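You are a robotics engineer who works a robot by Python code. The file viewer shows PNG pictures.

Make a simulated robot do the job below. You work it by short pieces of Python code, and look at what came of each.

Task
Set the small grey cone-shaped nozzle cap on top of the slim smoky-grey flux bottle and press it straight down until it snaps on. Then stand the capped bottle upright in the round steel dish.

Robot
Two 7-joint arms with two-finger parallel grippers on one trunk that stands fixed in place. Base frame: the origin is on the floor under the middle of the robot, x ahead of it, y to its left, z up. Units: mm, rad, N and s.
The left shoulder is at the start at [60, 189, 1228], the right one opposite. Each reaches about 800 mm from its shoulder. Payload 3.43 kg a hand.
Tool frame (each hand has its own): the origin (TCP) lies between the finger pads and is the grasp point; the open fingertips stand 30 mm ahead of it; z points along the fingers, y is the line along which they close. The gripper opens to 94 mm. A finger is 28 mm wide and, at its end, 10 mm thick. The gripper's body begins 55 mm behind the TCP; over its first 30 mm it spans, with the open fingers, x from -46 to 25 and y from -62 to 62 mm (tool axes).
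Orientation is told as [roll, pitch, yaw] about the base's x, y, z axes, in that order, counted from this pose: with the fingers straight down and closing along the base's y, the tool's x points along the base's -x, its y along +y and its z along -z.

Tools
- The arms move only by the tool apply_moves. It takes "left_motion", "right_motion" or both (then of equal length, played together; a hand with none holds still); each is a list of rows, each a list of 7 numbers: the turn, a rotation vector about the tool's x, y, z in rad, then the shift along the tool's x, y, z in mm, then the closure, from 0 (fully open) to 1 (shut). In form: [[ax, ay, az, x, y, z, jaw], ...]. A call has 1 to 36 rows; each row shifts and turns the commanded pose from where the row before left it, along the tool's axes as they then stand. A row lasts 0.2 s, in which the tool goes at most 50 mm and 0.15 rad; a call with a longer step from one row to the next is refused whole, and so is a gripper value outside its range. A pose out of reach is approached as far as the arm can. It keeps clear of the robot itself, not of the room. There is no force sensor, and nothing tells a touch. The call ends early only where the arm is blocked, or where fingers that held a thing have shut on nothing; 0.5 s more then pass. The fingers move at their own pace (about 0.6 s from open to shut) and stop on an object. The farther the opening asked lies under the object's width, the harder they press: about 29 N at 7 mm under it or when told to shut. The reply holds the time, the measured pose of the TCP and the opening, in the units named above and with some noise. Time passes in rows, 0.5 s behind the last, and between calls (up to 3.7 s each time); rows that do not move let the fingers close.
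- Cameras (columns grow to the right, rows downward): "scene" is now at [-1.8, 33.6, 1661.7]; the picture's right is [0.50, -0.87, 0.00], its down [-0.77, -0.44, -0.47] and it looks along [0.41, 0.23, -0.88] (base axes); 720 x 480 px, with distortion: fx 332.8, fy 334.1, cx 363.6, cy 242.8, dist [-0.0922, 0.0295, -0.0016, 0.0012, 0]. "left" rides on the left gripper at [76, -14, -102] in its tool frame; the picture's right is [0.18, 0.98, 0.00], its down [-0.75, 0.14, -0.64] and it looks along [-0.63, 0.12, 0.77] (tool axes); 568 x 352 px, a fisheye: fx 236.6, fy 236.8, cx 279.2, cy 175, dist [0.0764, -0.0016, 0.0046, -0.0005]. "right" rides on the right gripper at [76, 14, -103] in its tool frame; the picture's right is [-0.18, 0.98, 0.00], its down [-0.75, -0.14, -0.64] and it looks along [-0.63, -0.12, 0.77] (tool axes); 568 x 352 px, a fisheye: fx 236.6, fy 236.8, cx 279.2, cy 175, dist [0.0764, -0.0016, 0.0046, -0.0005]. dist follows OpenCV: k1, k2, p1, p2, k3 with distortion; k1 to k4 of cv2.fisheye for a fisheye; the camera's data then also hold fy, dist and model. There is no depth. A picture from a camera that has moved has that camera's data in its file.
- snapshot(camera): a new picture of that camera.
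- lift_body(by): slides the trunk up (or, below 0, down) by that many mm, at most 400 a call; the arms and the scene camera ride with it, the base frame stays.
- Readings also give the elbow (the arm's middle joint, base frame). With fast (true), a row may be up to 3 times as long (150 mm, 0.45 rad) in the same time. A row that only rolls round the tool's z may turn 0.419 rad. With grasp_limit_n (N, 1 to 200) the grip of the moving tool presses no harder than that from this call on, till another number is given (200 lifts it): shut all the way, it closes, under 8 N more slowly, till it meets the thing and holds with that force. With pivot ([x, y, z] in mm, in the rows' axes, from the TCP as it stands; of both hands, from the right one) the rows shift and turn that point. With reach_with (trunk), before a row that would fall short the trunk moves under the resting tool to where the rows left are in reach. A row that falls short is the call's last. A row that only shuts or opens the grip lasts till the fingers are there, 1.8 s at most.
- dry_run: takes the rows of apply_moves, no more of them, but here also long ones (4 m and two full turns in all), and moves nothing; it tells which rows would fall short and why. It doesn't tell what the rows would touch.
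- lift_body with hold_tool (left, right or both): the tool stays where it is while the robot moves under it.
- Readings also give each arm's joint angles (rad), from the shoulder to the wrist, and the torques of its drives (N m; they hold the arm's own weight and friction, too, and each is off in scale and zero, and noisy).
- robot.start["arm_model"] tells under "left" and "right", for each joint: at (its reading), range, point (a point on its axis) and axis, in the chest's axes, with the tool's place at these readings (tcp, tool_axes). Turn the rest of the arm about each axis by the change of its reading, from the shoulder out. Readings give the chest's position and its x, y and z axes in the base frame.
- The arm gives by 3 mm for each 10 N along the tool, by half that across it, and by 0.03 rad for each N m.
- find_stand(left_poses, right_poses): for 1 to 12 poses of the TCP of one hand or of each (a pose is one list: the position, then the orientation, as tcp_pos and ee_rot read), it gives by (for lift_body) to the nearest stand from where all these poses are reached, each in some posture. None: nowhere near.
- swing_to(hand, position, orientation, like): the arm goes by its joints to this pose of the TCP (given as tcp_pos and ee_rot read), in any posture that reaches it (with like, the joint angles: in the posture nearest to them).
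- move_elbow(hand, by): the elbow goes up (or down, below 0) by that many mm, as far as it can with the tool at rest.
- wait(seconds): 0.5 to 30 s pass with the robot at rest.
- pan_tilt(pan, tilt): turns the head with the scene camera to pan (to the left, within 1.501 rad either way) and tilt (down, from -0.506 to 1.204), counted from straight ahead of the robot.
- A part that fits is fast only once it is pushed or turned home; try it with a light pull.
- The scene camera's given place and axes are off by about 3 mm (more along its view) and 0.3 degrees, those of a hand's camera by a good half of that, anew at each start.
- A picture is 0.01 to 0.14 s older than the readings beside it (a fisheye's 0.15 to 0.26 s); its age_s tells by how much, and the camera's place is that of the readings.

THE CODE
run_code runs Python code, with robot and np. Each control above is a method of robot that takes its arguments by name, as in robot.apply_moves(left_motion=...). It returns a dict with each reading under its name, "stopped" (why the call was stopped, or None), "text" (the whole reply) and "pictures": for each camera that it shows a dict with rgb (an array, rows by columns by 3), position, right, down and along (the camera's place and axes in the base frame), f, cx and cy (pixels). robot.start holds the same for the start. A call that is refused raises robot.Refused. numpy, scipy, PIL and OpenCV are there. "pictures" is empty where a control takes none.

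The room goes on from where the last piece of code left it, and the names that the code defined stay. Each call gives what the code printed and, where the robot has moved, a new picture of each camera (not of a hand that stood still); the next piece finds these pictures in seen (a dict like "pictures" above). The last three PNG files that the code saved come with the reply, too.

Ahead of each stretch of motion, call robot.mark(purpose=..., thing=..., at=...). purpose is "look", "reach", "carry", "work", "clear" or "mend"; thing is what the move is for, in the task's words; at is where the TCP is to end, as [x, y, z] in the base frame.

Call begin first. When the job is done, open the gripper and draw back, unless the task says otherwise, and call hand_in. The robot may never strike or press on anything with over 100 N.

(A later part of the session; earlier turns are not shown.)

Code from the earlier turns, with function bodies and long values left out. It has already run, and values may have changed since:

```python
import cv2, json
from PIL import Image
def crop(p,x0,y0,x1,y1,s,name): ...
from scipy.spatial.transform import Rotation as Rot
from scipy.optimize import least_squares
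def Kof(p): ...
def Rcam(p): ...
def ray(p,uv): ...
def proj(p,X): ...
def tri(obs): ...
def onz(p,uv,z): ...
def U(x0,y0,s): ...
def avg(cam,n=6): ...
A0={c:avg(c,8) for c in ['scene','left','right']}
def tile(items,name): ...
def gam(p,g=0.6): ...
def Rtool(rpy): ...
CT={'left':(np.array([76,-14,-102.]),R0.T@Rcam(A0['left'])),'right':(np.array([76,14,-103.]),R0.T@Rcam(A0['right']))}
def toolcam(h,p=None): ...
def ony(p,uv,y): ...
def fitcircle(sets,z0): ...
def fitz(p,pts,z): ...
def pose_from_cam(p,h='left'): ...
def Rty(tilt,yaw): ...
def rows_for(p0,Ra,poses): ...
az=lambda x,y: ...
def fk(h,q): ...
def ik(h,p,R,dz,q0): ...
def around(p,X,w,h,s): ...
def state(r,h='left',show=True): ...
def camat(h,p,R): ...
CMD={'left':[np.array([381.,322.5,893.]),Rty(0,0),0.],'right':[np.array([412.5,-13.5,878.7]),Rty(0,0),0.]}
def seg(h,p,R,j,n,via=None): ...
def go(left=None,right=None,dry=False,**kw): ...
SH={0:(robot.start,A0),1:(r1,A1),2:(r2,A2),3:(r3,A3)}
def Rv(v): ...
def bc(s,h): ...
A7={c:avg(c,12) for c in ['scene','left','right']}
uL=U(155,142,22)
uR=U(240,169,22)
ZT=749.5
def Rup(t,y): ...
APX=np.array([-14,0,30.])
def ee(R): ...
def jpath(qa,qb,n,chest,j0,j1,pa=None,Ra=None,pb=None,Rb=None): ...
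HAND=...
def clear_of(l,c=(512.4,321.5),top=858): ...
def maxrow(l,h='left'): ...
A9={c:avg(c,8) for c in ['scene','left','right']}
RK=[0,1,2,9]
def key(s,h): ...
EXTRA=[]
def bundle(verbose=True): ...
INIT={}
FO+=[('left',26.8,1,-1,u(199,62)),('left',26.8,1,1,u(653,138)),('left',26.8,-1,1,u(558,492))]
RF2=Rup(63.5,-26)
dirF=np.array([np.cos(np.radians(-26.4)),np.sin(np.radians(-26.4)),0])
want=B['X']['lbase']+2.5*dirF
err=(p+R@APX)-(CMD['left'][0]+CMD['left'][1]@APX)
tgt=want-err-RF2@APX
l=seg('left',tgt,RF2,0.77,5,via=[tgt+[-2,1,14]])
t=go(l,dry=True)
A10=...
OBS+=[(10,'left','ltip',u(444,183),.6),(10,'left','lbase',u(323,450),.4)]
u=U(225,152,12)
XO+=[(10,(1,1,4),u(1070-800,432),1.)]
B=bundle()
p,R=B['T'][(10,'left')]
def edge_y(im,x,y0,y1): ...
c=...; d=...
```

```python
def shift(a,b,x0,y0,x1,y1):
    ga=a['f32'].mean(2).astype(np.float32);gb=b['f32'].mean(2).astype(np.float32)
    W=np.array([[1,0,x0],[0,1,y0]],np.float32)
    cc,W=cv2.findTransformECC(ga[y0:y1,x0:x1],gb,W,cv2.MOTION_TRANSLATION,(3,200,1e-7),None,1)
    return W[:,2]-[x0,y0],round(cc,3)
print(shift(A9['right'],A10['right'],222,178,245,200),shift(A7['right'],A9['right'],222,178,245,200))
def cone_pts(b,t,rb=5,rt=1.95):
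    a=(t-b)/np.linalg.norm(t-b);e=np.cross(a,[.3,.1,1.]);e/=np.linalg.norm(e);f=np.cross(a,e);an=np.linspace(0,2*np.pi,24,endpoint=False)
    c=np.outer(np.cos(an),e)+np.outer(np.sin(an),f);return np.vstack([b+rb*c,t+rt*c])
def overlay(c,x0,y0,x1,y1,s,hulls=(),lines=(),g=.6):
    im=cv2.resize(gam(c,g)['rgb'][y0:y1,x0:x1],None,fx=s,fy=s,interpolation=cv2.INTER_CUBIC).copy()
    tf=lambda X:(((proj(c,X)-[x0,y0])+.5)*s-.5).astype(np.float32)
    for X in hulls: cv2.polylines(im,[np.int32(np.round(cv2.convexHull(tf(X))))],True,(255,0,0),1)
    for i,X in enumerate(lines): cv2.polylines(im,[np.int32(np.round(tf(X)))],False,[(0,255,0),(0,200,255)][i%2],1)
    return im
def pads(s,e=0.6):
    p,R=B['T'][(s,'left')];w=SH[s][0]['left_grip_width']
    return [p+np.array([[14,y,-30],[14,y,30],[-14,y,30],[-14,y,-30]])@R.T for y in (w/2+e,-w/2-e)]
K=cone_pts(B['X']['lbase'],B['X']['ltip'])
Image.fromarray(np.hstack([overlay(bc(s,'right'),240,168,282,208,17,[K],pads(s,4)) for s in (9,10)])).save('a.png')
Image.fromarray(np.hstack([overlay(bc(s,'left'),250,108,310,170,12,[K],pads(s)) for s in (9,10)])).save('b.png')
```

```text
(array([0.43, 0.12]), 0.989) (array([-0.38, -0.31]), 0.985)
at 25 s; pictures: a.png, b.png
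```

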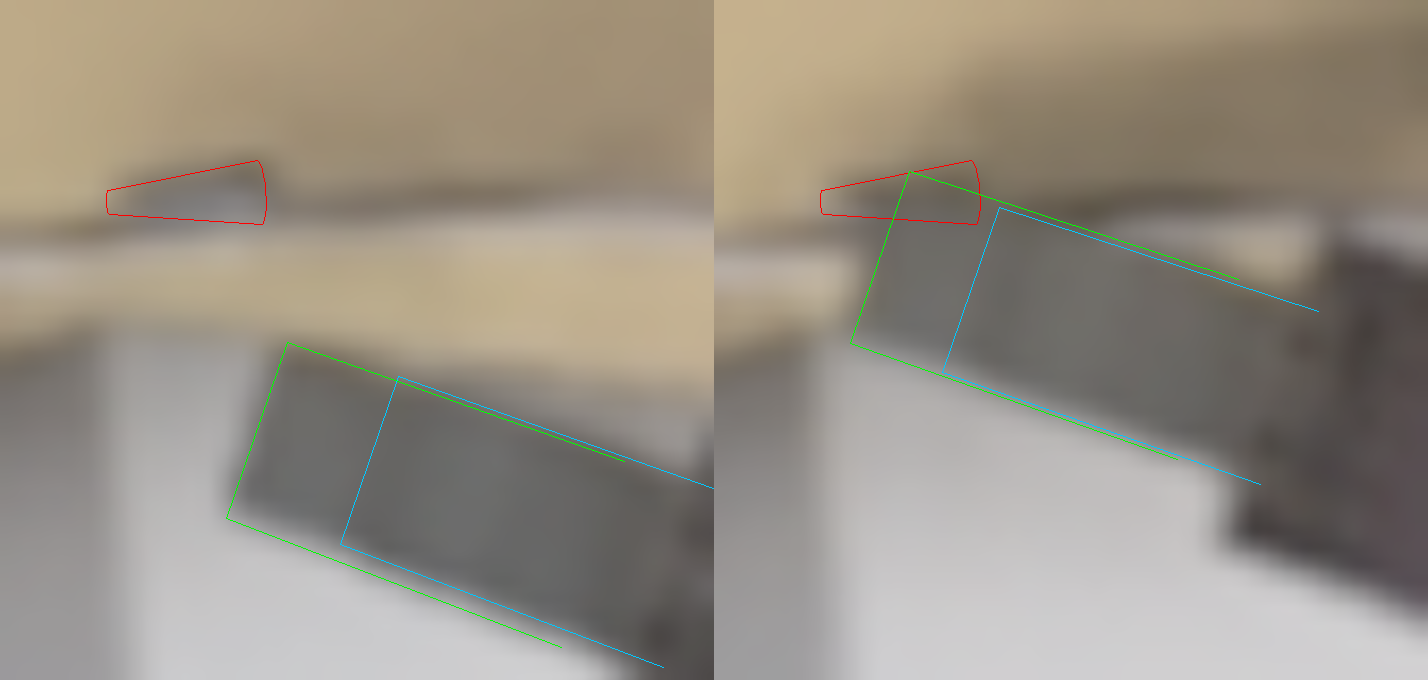

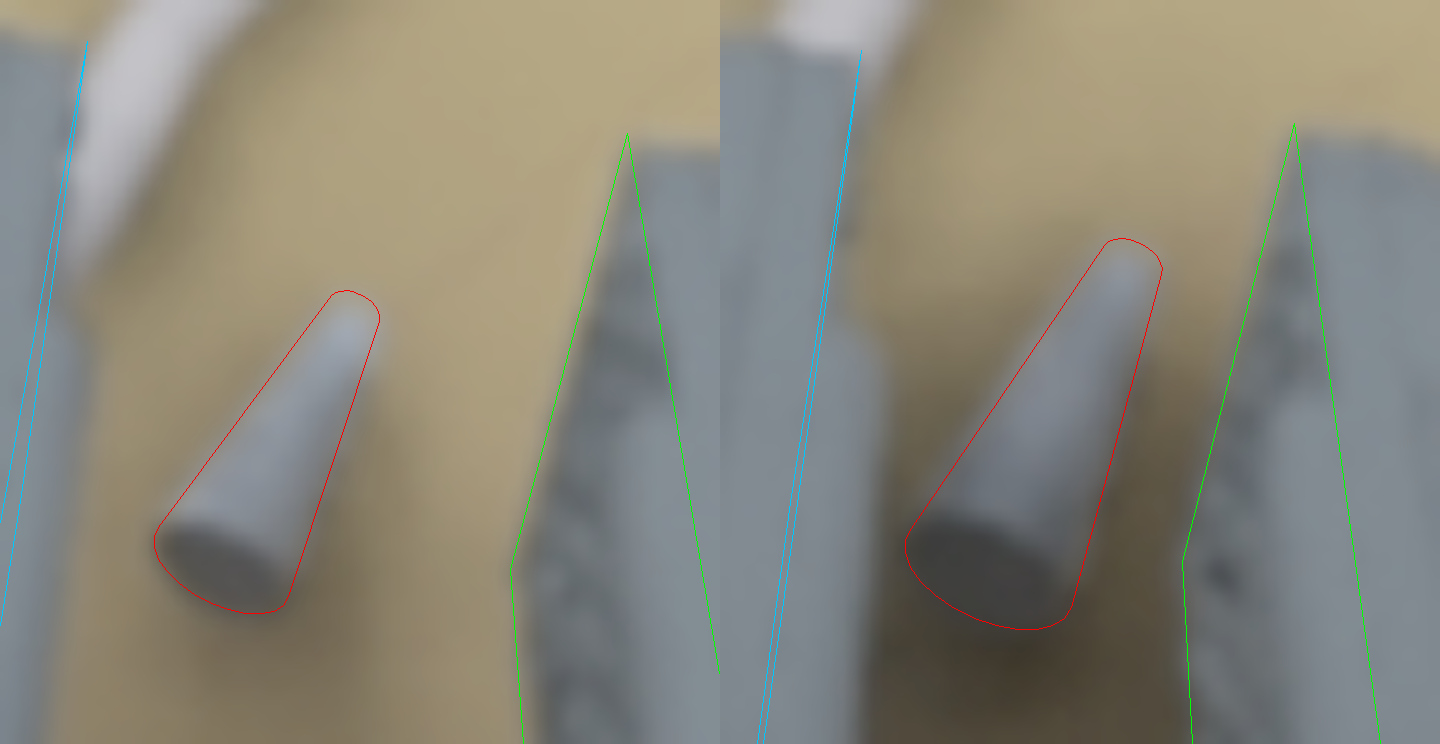

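```python
tgt=CMD['left'][0]+[0,0,-3.3]-0.8*dirF
robot.mark(purpose="mend",thing="nozzle cap",at=tgt.tolist())
r11=go(seg('left',tgt,RF2,0.82,2))
A11={c:avg(c,8) for c in ['left','right']};SH[11]=(r11,A11)
p,R=state(r11,show=False);print('apex',p+R@APX)
print('bg',shift(A10['right'],A11['right'],222,178,245,200),'finger',shift(A10['right'],A11['right'],256,186,282,204))
print('cap',shift(A10['left'],A11['left'],270,128,285,162))
tile([(gam(A10['left']),250,108,310,170,12),(gam(A11['left']),250,108,310,170,12)],'a.png')
```

```text
cmd [810.21 141.44 774.69]
left fk [808.79 141.59 777.61] [ -0.41  63.2  153.81] read [809.2, 142.9, 776.1] [ -0.17  63.14 154.13] w 17.0 
  q [0.058, 1.492, -0.07, 0.518, 1.262, 0.473, 1.667] tq [0.46, -16.89, -10.17, -5.59, 0.3, -0.03, 0.07] chest [1.6, -0.6, 933.1]
stopped: None clock 25.2
apex [827.25 132.75 751.59]
bg (array([ 0.02, -0.07]), 0.998) finger (array([ 0.44, -0.92]), 0.999)
cap (array([ 1.82, -1.71]), 0.98)
at 25 s; pictures: scene, left, a.png
```

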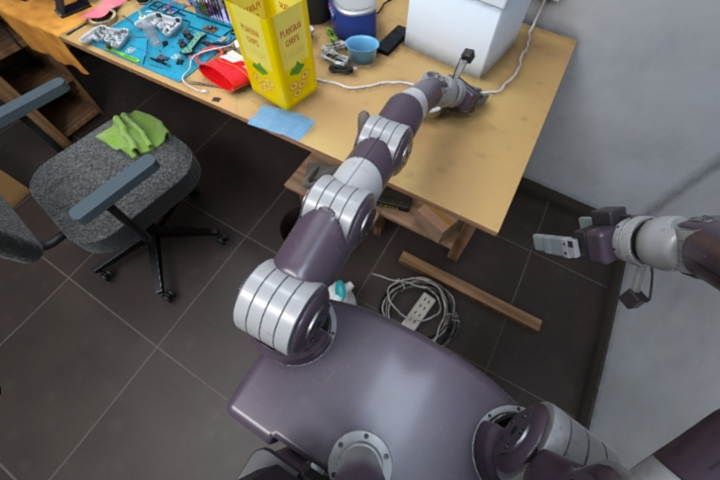

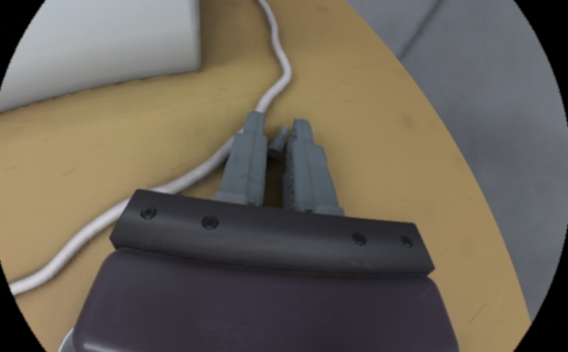

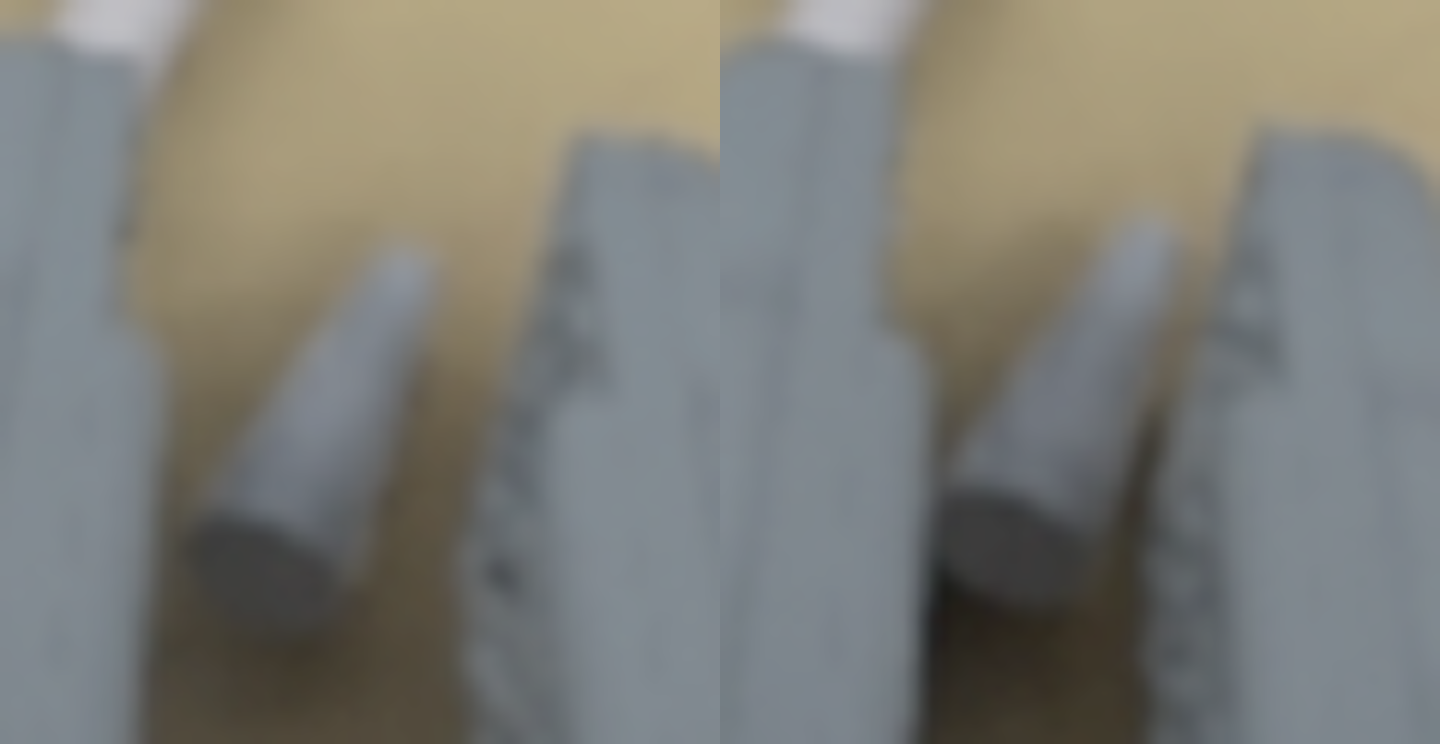

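```python
tgt=CMD['left'][0]+[0,0,0.6]
robot.mark(purpose="mend",thing="nozzle cap",at=tgt.tolist())
r12=go([(tgt,RF2,0.82),(tgt,RF2,1.0)],grasp_limit_n=3)
A12={c:avg(c,8) for c in ['left','right']};SH[12]=(r12,A12)
tile([(gam(A11['left']),250,108,310,170,12),(gam(A12['left']),250,108,310,170,12)],'a.png')
```

```text
cmd [810.21 141.44 775.29]
left fk [808.36 140.15 777.09] [ -0.07  63.33 154.08] read [809.0, 142.7, 776.2] [  0.06  63.31 154.18] w 8.6 
  q [0.056, 1.485, -0.061, 0.522, 1.278, 0.471, 1.653] tq [0.3, -17.47, -10.69, -6.08, 0.42, -0.31, 0.03] chest [1.6, -0.5, 933.0]
stopped: None clock 26.3
at 26 s; pictures: scene, left, a.png
```

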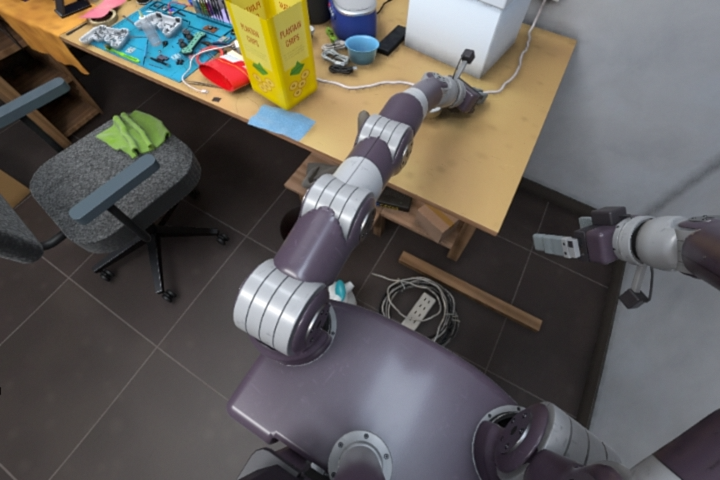

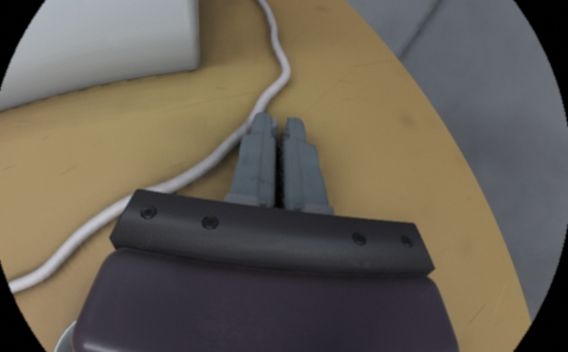

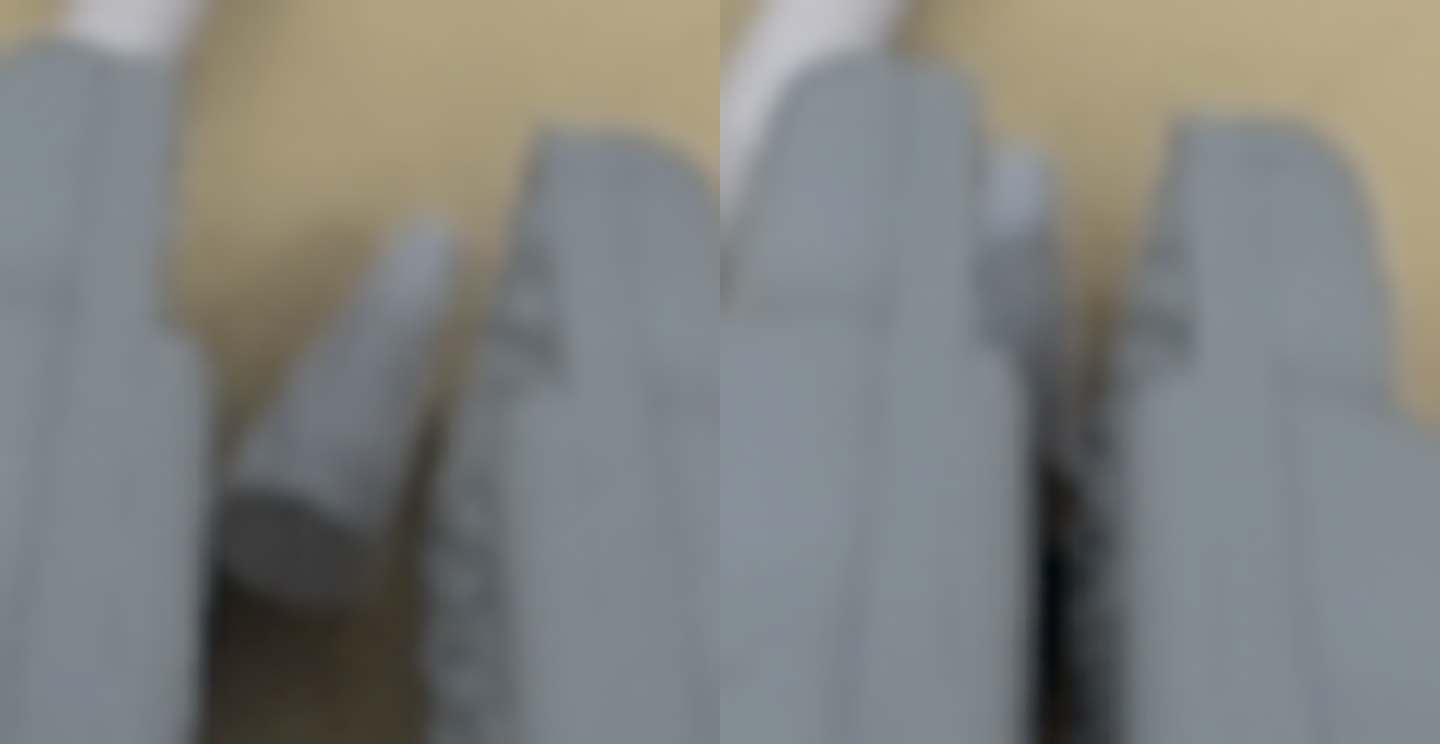

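```python
tgt=CMD['left'][0]+[-22,-22,8]
robot.mark(purpose="mend",thing="nozzle cap",at=tgt.tolist())
r13=go(seg('left',tgt,RF2,1.0,4,via=[CMD['left'][0]+[-2,-1,4]]))
A13={c:avg(c,8) for c in ['left','right']};SH[13]=(r13,A13)
tile([(gam(A12['left']),250,108,310,170,12),(gam(A13['left']),250,108,310,170,12)],'a.png')
tile([around(gam(A13['right']),[810,105,765],60,50,14)],'b.png')
```

```text
cmd [788.21 119.44 783.29]
left fk [785.69 118.22 782.84] [  0.08  63.24 154.24] read [787.4, 119.0, 783.0] [ -0.06  63.31 154.3 ] w 8.6 
  q [0.019, 1.187, 0.25, 0.654, 1.585, 0.417, 1.332] tq [-0.68, -18.45, -11.99, -6.31, 0.38, 0.19, 0.06] chest [1.8, -0.4, 933.0]
stopped: None clock 27.6
crop 219 156 14
at 28 s; pictures: scene, left, a.png, b.png
```

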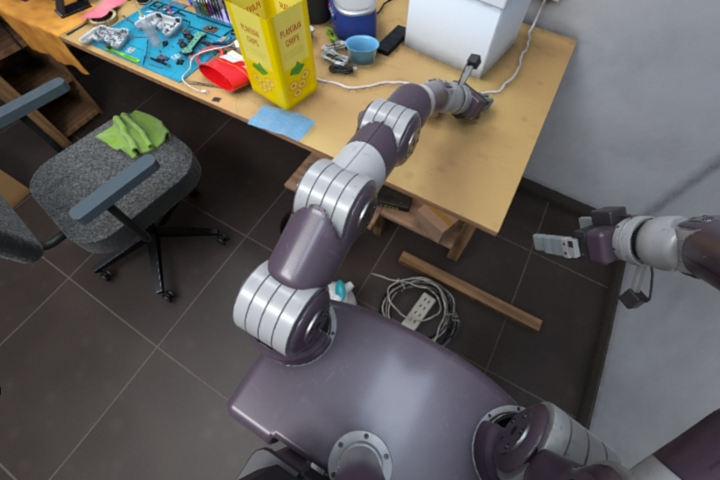

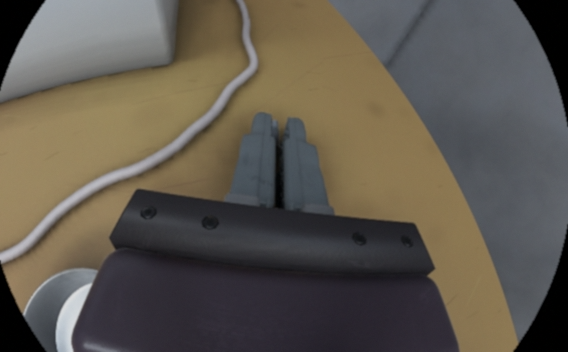

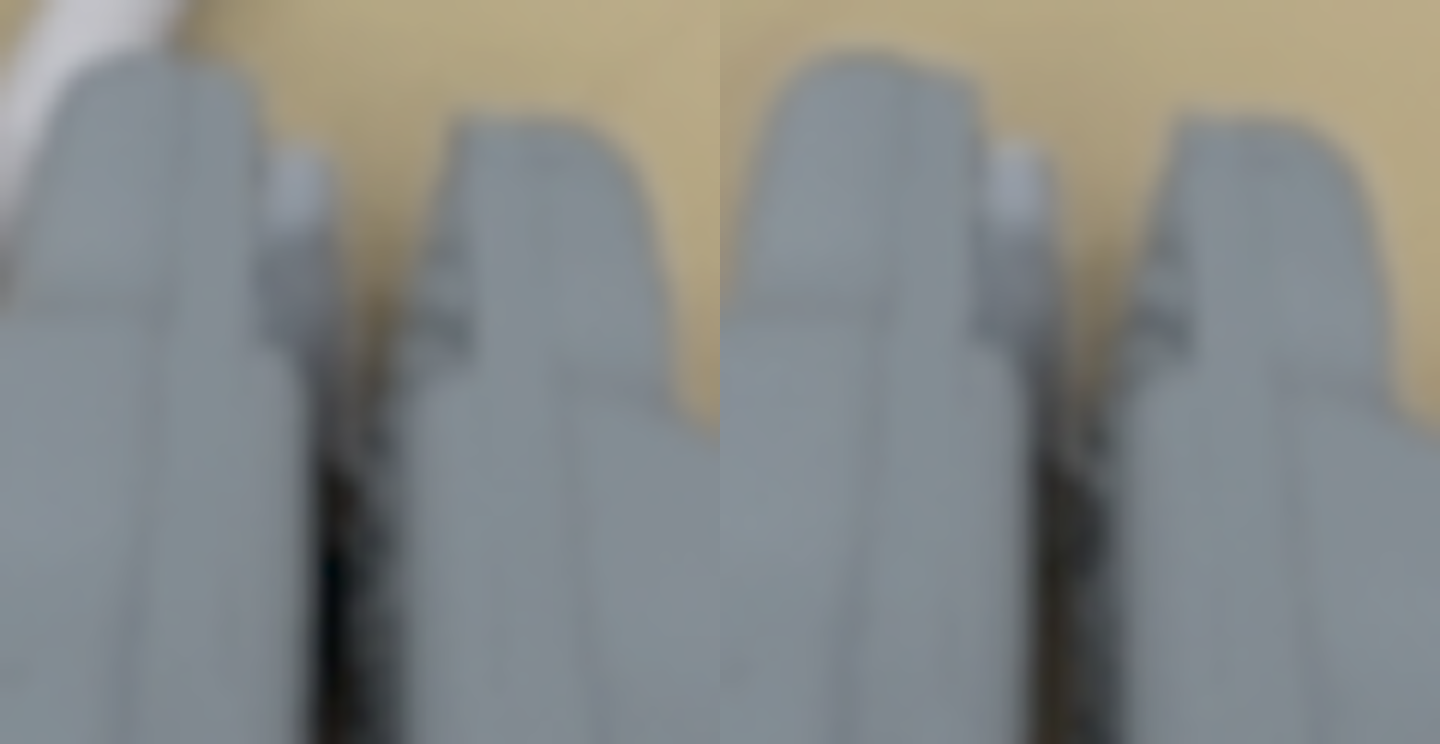

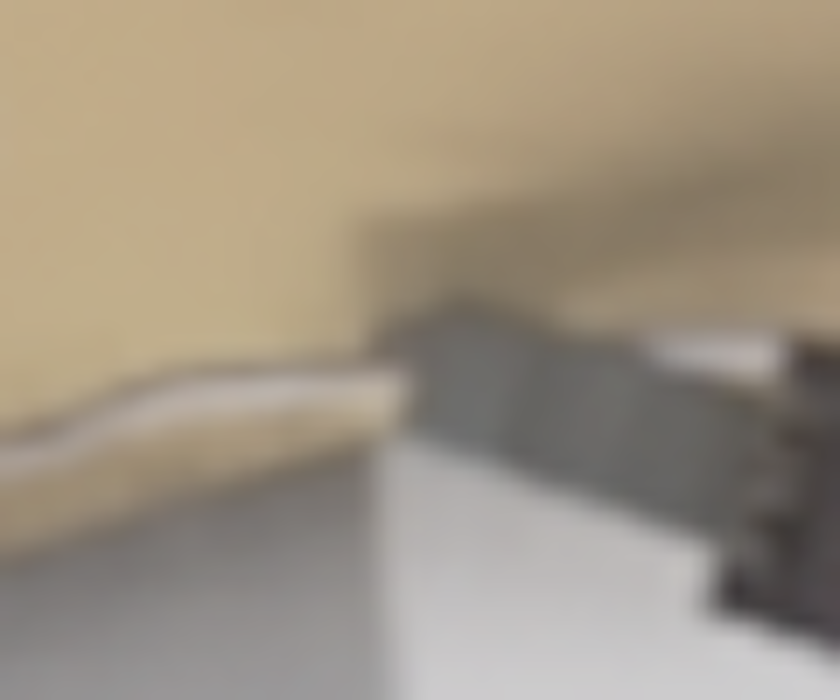

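```python
tgt=np.array([532,120,751.5])+[1.3,.5,-1.2]-RF2@APX
l=seg('left',tgt,RF2,1.0,14,via=[[740,100,784],[650,100,784],tgt+[14,-3,6]])
def dishclear(l):
    pts=np.array([[x,y,z] for x in (-25,25) for y in (-62,-30,0,30,62) for z in (-55,-78,-100)]+[[-46,y,z] for y in (-30,0,30) for z in (-55,-100,-130)],float)
    return np.round([np.min(np.hypot(np.maximum(0,np.hypot(*((p+pts@R.T)[:,:2]-[721,243.5]).T)-46),np.maximum(0,(p+pts@R.T)[:,2]-782))) for p,R,j in l])
print(dishclear(l),clear_of(l),maxrow(l))
t=go(l,dry=True);print(t)
if 'every row' in t:
    robot.mark(purpose="mend",thing="nozzle cap",at=tgt.tolist())
    r14=go(l)
    A14={c:avg(c,8) for c in ['left','right']};SH[14]=(r14,A14)
    p,R=state(r14,show=False);print('apex',p+R@APX)
    tile([(gam(A13['left']),250,108,310,170,12),(gam(A14['left']),250,108,310,170,12)],'a.png')
    tile([around(gam(A14['right']),[535,118,765],60,50,14)],'b.png')
```

```text
[ 11.  11.  14.  18.  29.  47.  69.  92. 110. 128. 145. 160. 171. 176.] [208. 200. 190. 174. 155. 137. 121. 108.  97.  90.  88.  91.  95.  96.] (np.float64(7.544705404848688e-17), np.float64(27.62313820930081))
every row is in reach
cmd [514.78 129.53 776.22]
left fk [512.08 127.6  778.09] [ -0.35  63.6  153.57] read [514.2, 129.7, 777.4] [ -0.23  63.54 153.67] w 8.6 
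  q [0.075, -0.138, 1.445, 1.386, 2.409, 0.744, 0.328] tq [-0.82, -8.27, -9.51, -4.36, 0.28, 0.89, 0.03] chest [0.7, -1.2, 932.0]
stopped: None clock 30.8
apex [530.66 118.57 752.21]
crop 312 118 14
at 31 s; pictures: scene, left, a.png, b.png
```

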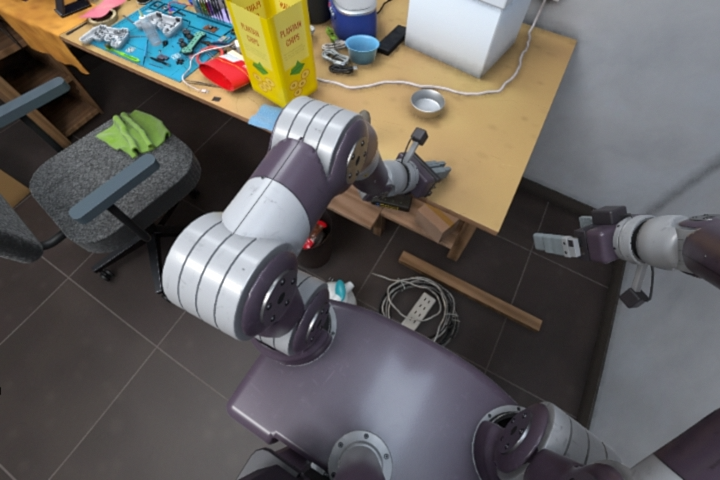

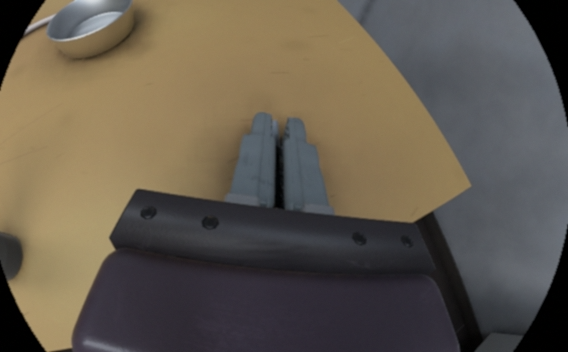

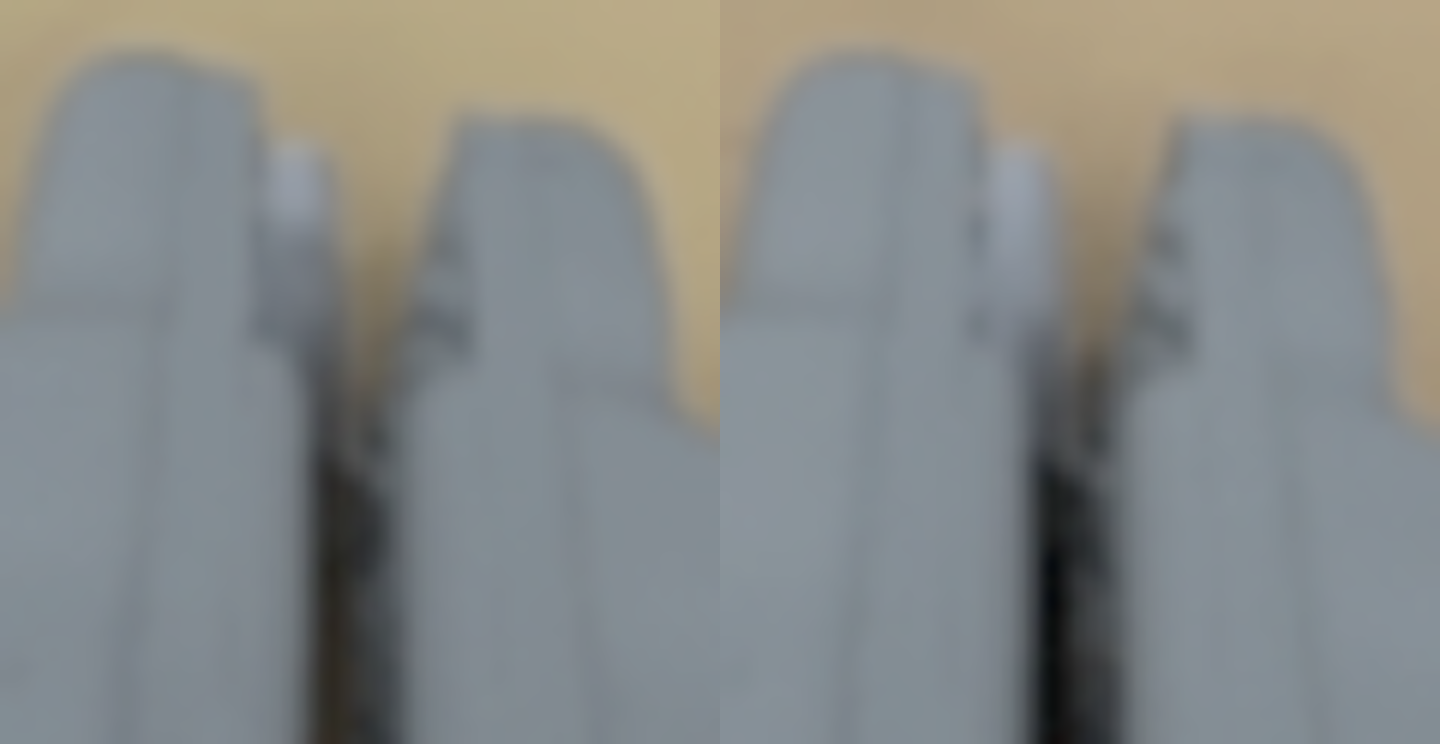

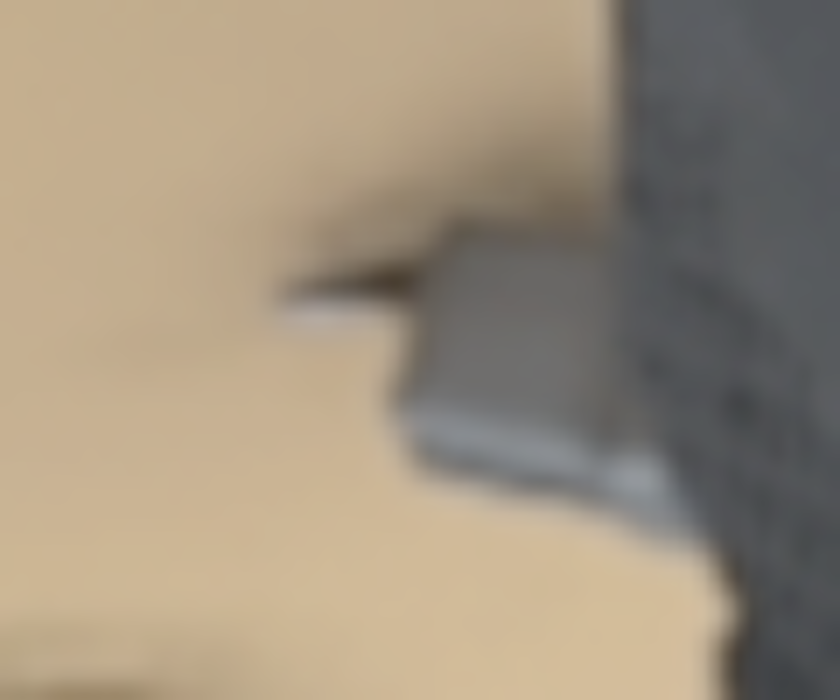

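```python
tgt=CMD['left'][0]+[0,0,-1.6]
robot.mark(purpose="mend",thing="nozzle cap",at=tgt.tolist())
r15=go([(tgt,RF2,1.0),(tgt,RF2,1.0),(tgt,RF2,0.68)])
A15={c:avg(c,8) for c in ['left','right']};SH[15]=(r15,A15)
tile([(gam(A15['left']),240,100,320,175,10),(gam(A15['right']),312,118,372,168,12)],'a.png')
```

```text
cmd [514.78 129.53 774.62]
left fk [512.46 129.07 777.71] [ -0.34  63.71 153.66] read [514.4, 130.9, 774.8] [  0.    63.66 153.61] w 29.5 
  q [0.079, -0.133, 1.445, 1.382, 2.407, 0.747, 0.328] tq [-0.38, -6.57, -8.61, -4.1, 0.19, 0.51, 0.04] chest [0.3, -1.1, 932.0]
stopped: None clock 31.8
at 32 s; pictures: scene, left, a.png
```

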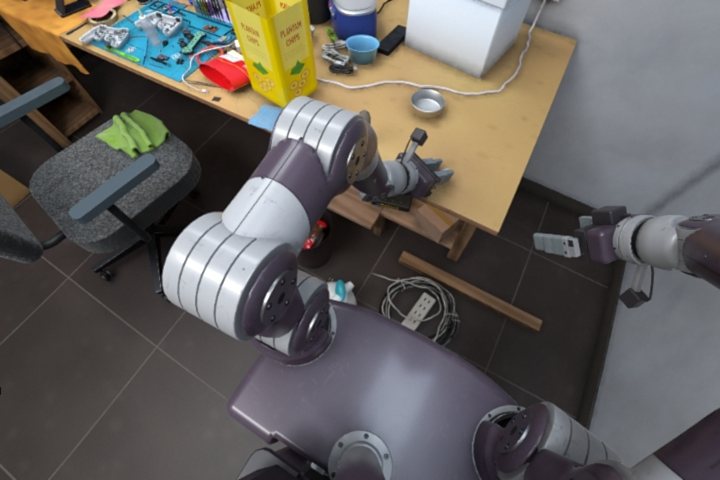

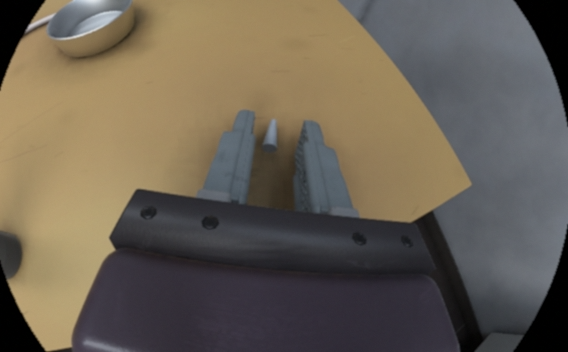

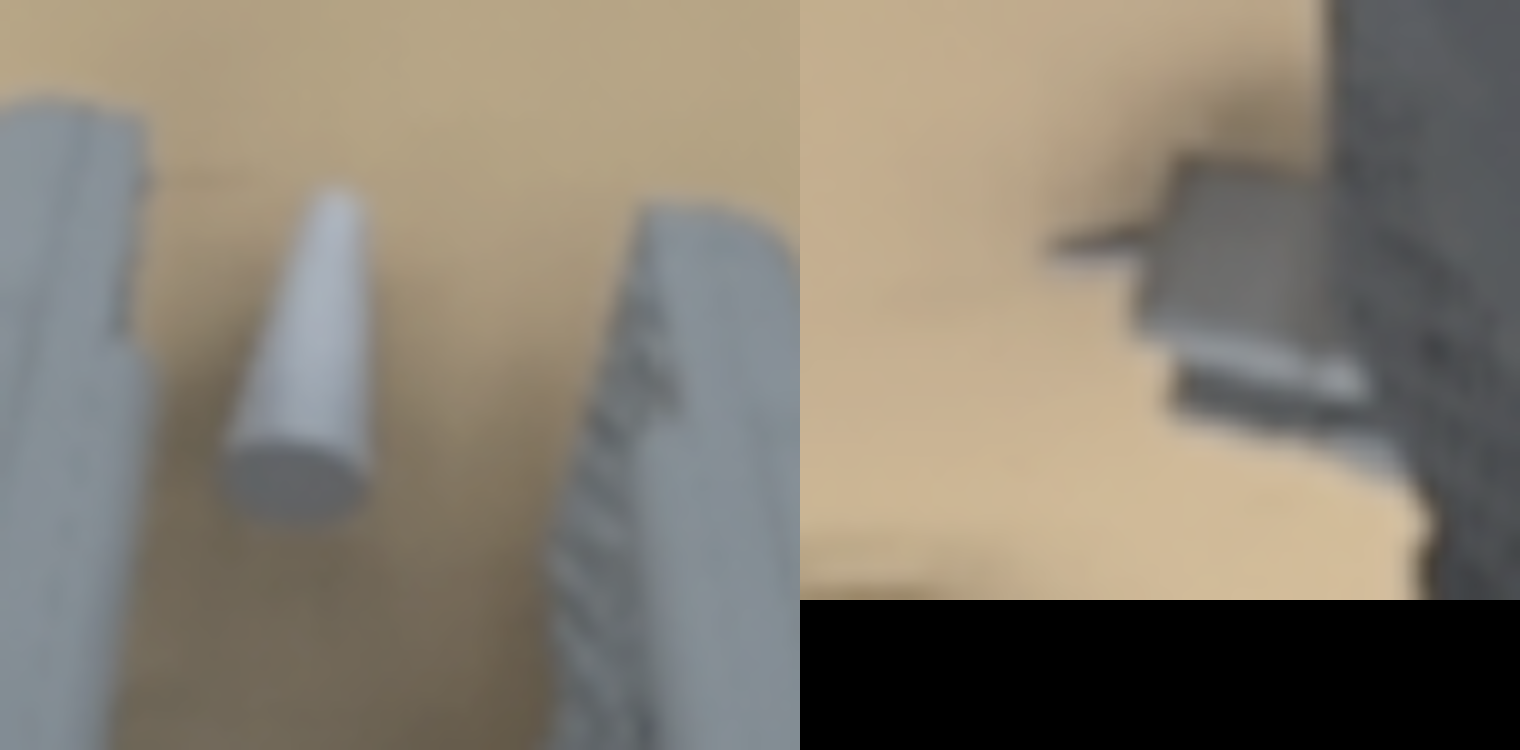

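```python
robot.mark(purpose="mend",thing="nozzle cap",at=(CMD['left'][0]+[0,0,90]).tolist())
r16=robot.lift_body(by=90,hold_tool='right');print(r16['stopped'],r16['clock']);state(r16);state(r16,'right')
CMD['left'][0]=CMD['left'][0]+[0,0,90];print(CMD['left'][0])
A16={c:avg(c,8) for c in ['scene','left','right']};SH[16]=(r16,A16);RK.append(16)
tile([around(A16['left'],[544,116,755],60,60,12),around(A16['right'],[544,116,755],40,40,18)],'a.png')
```

```text
None 34.3
left fk [511.74 130.33 865.9 ] [ -0.27  63.39 153.64] read [513.6, 131.8, 864.1] [ -0.11  63.43 153.78] w 29.5 
  q [0.079, -0.117, 1.351, 1.47, 2.41, 0.75, 0.321] tq [-0.41, -8.37, -9.65, -4.01, 0.25, 0.92, 0.1] chest [1.0, 0.3, 1009.9]
right fk [ 419.16 -151.36  878.26] [ -0.14 -35.27  50.04] read [419.7, -150.9, 877.0] [ -0.11 -35.18  50.13] w 93.9 
  q [0.182, -0.215, 1.035, 1.716, 1.141, 0.583, -2.032] tq [-0.08, -6.21, -8.7, -5.14, 0.11, 0.38, 0.0] chest [1.0, 0.3, 1009.9]
[514.78 129.53 864.62]
crop 233 150 12
crop 318 119 18
at 34 s; pictures: scene, left, a.png
```

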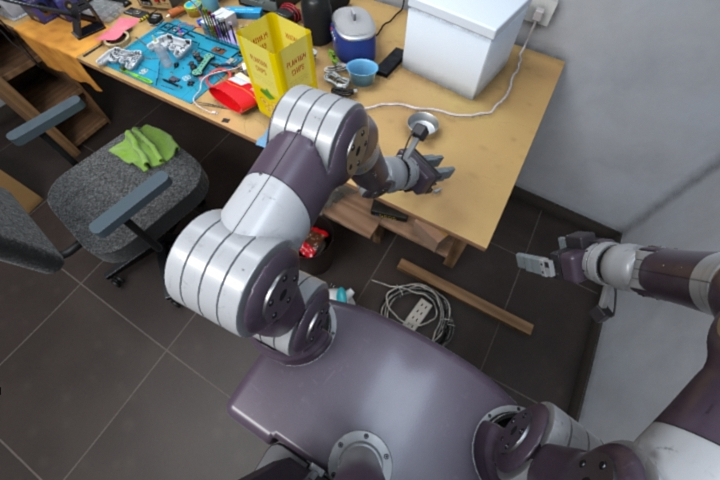

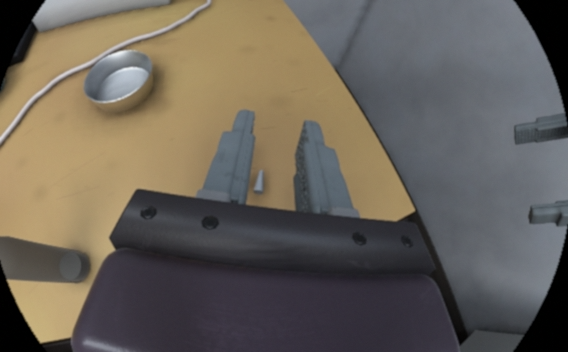

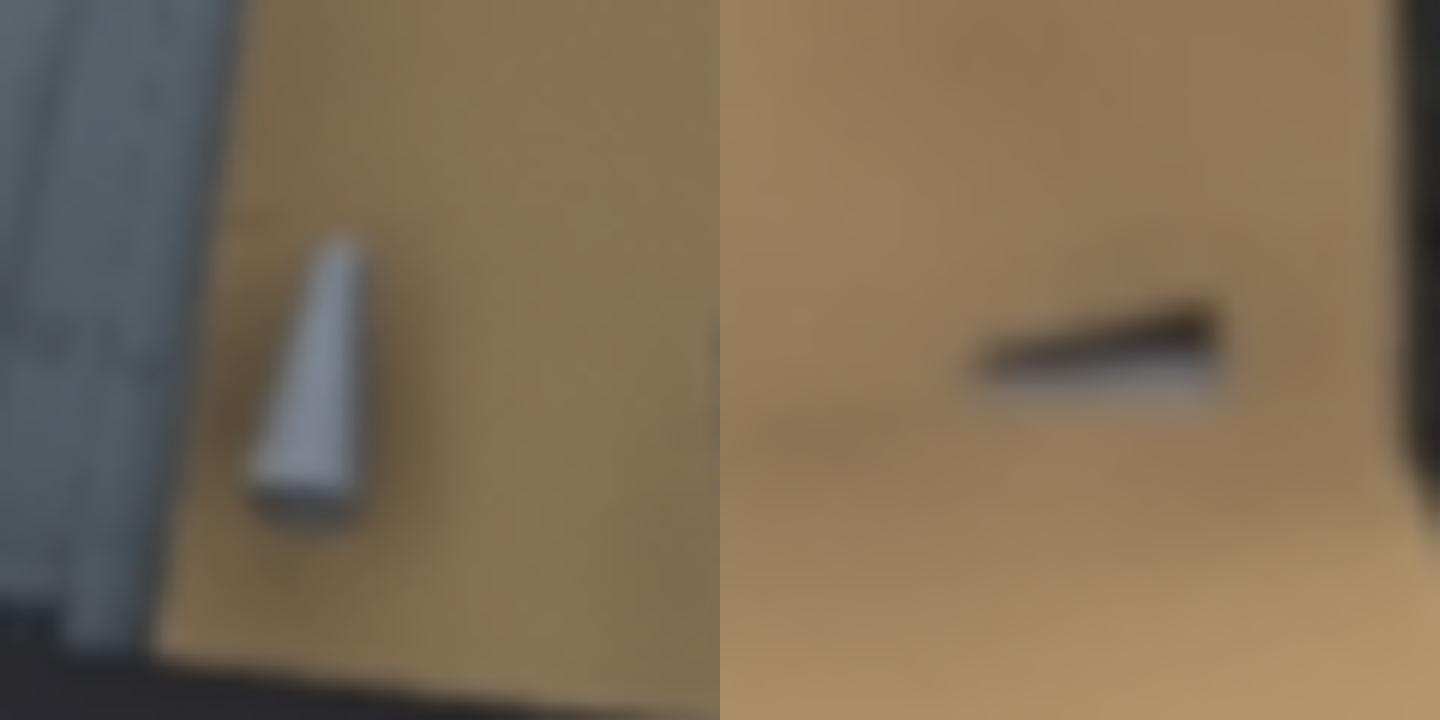

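```python
u=U(240,100,10);OBS+=[(15,'left','mtip',u(342,193),.6),(15,'left','mbase',u(297,481),.4)]
u=U(233,150,12);OBS+=[(16,'left','mtip',u(345,238),.6),(16,'left','mbase',u(304,508),.4)]
u=U(318,119,18);OBS+=[(16,'right','mtip',u(972-720,378),.5),(16,'right','mbase',u(1225-720,353),.5)]
OBS+=[(6,'left','bbase',U(310,16,9)(276,232),1.)]
B=bundle()
d=B['X']['mtip']-B['X']['mbase'];print(np.degrees(np.arctan2(d[1],d[0])),np.linalg.norm(d))
p,R=B['T'][(15,'left')];print('apex15',p+R@APX)
def ring(c,r,z,n=48):
    a=np.linspace(0,2*np.pi,n);return np.stack([c[0]+r*np.cos(a),c[1]+r*np.sin(a),np.full(n,z)],1)
def edge_pts(c,hull,span=3.0):
    # sub-pixel silhouette points near a predicted outline (yellow desk against grey bottle)
    from scipy.ndimage import map_coordinates
    g=c['f32'][...,0]-0.5*c['f32'][...,2]
    H=cv2.convexHull(proj(c,hull).astype(np.float32))[:,0].astype(float);H=np.vstack([H,H[:1]]);cen=H.mean(0)
    s=np.r_[0,np.cumsum(np.linalg.norm(np.diff(H,axis=0),axis=1))];out=[]
    at=lambda t:np.array([np.interp(t%s[-1],s,H[:,0]),np.interp(t%s[-1],s,H[:,1])])
    for t in np.arange(0,s[-1],1.5):
        q=at(t);tg=at(t+1)-at(t-1);n=np.array([tg[1],-tg[0]]);n/=np.linalg.norm(n)
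        if n@(q-cen)<0:n=-n
        ts=np.arange(-span-1,span+1.01,.1);v=map_coordinates(g,[q[1]+n[1]*ts,q[0]+n[0]*ts],order=3,mode='nearest');dv=np.gradient(v)
        i=np.argmax(dv[10:-10])+10
        if v[-1]-v[0]>30 and 10<i<len(ts)-11 and q[0]>4: out.append(q+n*ts[i])
    return np.array(out)
def bottle(v): return np.vstack([ring(v[:2],v[2],v[3]),ring(v[:2],v[2],v[4]),ring(v[:2],v[5],v[6]),ring(v[:2],v[7],v[8])])
def sdist(c,hull,pts):
    H=cv2.convexHull(proj(c,hull).astype(np.float32),returnPoints=False)[:,0];Q=proj(c,hull)[H];a=Q;b=np.roll(Q,-1,0);t=b-a;n=np.stack([t[:,1],-t[:,0]],1);n/=np.linalg.norm(n,axis=1)[:,None]+1e-12
    if np.mean(((a-Q.mean(0))*n).sum(1))<0:n=-n
    return ((pts[:,None]-a[None])*n[None]).sum(2).max(1)
BV=np.array([512.6,321.6,14.5,750,835,10,855,5,861.])
views=[bc(6,'left'),bc(0,'left'),bc(0,'right'),bc(16,'left')]
for it in range(2):
    EP=[edge_pts(c,bottle(BV)) for c in views]
    s=least_squares(lambda v:np.concatenate([sdist(c,bottle(v[:9]),e+v[9+2*i:11+2*i])/.4 for i,(c,e) in enumerate(zip(views,EP))]+[v[9:]/.5]),np.r_[BV,np.zeros(2*len(views))],loss='soft_l1');BV=s.x[:9]
    print(BV,s.x[9:],np.std(s.fun))
Image.fromarray(overlay(bc(6,'left'),310,16,390,126,9,[],[ring(BV[:2],BV[2],BV[3]),ring(BV[:2],BV[2],BV[4]),ring(BV[:2],BV[5],BV[6]),ring(BV[:2],BV[7],BV[8])],g=.7)).save('a.png')
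```

```text
cost 28.420230457552904 113 mount {'left': array([-0.23,  2.13, -0.37, -0.89,  1.11, -0.77]), 'right': array([-0.83, -0.89,  3.23, -0.78, -0.68, -2.32])} off [ 1.09  1.08  0.89 -0.13 -0.65 -0.03] fg [-0.36  0.69]
{'bbase': array([513.16, 321.75, 755.81]), 'cbase': array([549.05,  68.74, 749.58]), 'ctip': array([549.28,  68.83, 774.97]), 'lbase': array([825.52, 132.64, 755.67]), 'ltip': array([843.65, 116.47, 754.11]), 'mbase': array([531.32, 123.11, 757.31]), 'mtip': array([554.37, 110.82, 754.25])}
max res 1.6145873129684618 142
-28.053268535127888 26.299495806812104
apex15 [530.76 120.61 751.5 ]
[512.08 320.67  15.41 755.54 773.24  14.05 843.23  11.05 855.28] [ 0.51 -0.98 -0.37 -0.62  0.07  0.04 -1.86  0.7 ] 0.6021786917719139
[512.02 320.6   15.39 755.8  774.1   14.04 843.53  11.09 855.28] [ 0.51 -0.94 -0.42 -0.59  0.11  0.04 -1.96  0.76] 0.6056869081384743
at 34 s; pictures: a.png
```

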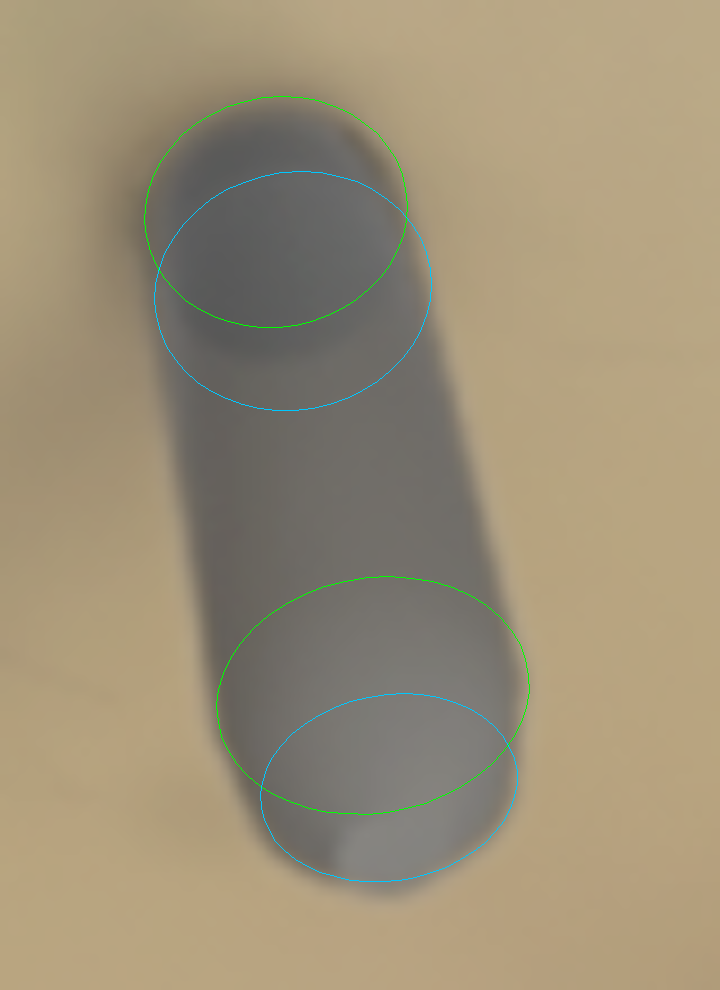

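```python
RV=Rty(0,-27.6);CBV=np.array([16.5,0,25.5])
pv=np.array([531.3,123.1,754.6+22])-RV@CBV+[1.5,.6,-1]
q16=np.array(r16['left_joint angles']);ch=np.array([1.9,.5,r16['chest position'][2]])
qv,e=ik('left',pv,RV,ch[2]-1228,np.array([-.15,.7,.43,1.3,0,.8,.3]));print(qv,e)
def jpath2(qs,n,chest,j0,j1,pb,Rb):
    pa,Ra=CMD['left'][:2];from scipy.interpolate import CubicSpline
    sp=CubicSpline(np.linspace(0,1,len(qs)),np.array(qs),bc_type='natural');f0=fk('left',qs[0]);f1=fk('left',qs[-1]);out=[]
    for i in range(1,n+1):
        t=i/n;s=0.6*t+0.4*(3*t*t-2*t**3);a,b,_=fk('left',sp(s))
        a=a+chest+(1-s)*(pa-f0[0]-chest)+s*(pb-f1[0]-chest)
        b=b@Rv((1-s)*Rot.from_matrix(f0[1].T@Ra).as_rotvec()+s*Rot.from_matrix(f1[1].T@Rb).as_rotvec())
        out.append((a,Rot.from_matrix(b).as_matrix(),j0+(j1-j0)*t))
    return out
qm=(q16+qv)/2;qm[5]=.45;qm[0]+=.08;qm[1]-=.08
l=jpath2([q16,qm,qv],26,ch,.68,.74,pv,RV)
print(np.array([a[0] for a in l])[::2],clear_of(l),maxrow(l),np.round([(p+HAND@R.T)[:,2].min() for p,R,j in l]),np.round([(p+HAND@R.T)[:,1].min() for p,R,j in l]))
RH=Rty(97,az(512.6,321.6))
print(go(l,dry=True))
print(go(l+[(pv-[0,0,22],RV,1),(pv+[0,30,60],Rty(30,-15),1),(np.array([490,250,905]),Rty(80,5),1),(np.array([512.6,321.6,885])-RH@CBV,RH,1),(np.array([512.6,321.6,858])-RH@CBV,RH,1)],dry=True))
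```

```text
[-0.15  0.77  0.36  1.18  0.    0.84 -0.34] 0.022809659449338562
[[516.43 126.31 864.64]
 [520.26 121.29 864.33]
 [525.23 119.56 863.72]
 [532.07 121.52 863.39]
 [541.19 125.62 863.81]
 [551.8  128.75 864.55]
 [561.57 127.53 863.81]
 [567.26 120.81 859.12]
 [567.48 112.05 849.74]
 [563.22 105.55 837.11]
 [557.   103.8  823.82]
 [551.45 106.81 812.32]
 [548.16 112.75 804.  ]] [ 95.  91.  89.  88.  90.  94. 101. 111. 114. 114. 109.  99.  93.  92.
  95. 101. 110. 120. 128. 127. 127. 128. 130. 130. 130. 131.] (np.float64(0.15128956417045156), np.float64(7.570466179524878)) [837. 835. 833. 831. 828. 826. 825. 823. 823. 823. 823. 823. 823. 823.
 820. 815. 810. 804. 798. 792. 787. 782. 778. 775. 773. 771.] [88. 85. 82. 81. 81. 83. 86. 90. 87. 82. 79. 77. 77. 78. 80. 78. 70. 64.
 59. 57. 56. 49. 44. 42. 40. 40.]
every row is in reach
left hand would fall short: row 29, 30, 31 (row 29: joint 2, 5, 7 at its end (1 is at the shoulder); short by 53.0 mm and 0.401 rad; another posture of the arm reaches the last pose; with reach_with the robot looks for a place from which the rows are in reach)
at 34 s; pictures: scene
```

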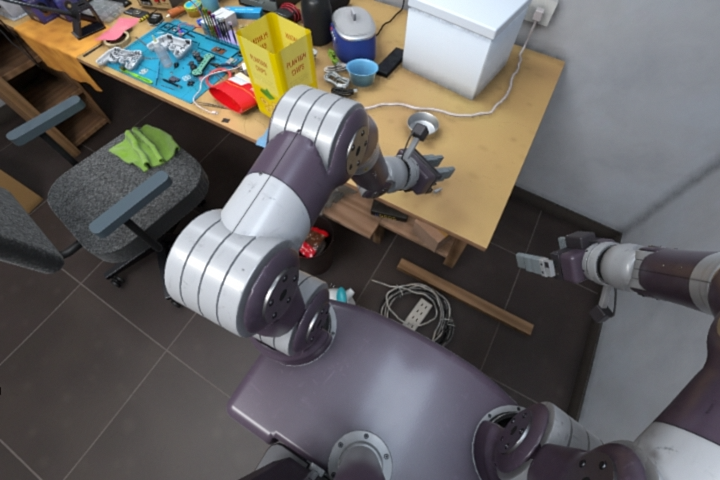

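```python
l=jpath2([q16,qm,qv],27,ch,.68,.74,pv,RV)
ph=np.array([512.6,321.6,885])-RH@CBV
qh,e=ik('left',ph,RH,ch[2]-1228,np.array([.29,.3,1.2,1.7,0,-1.7,0]));print(qh,e)
def inplane(c,t):
    R=Rty(t,az(*c[:2]));return (np.array(c,float)-R@CBV,R,1.)
l2=[inplane((531,130,790),5),inplane((530,150,820),20),inplane((528,170,845),35),inplane((526,190,865),50),inplane((524,215,880),65),inplane((521,245,890),80),inplane((518,280,890),97),inplane((512.6,321.6,885),97),inplane((512.6,321.6,858),97)]
print(go(l[1::2]+[l[-1],(pv-[0,0,22],RV,1)]+l2,dry=True))
```

```text
[ 0.29  0.29  1.18  1.68 -0.   -1.7   0.  ] 0.0004523423710174354
every row is in reach
at 34 s; pictures: scene
```

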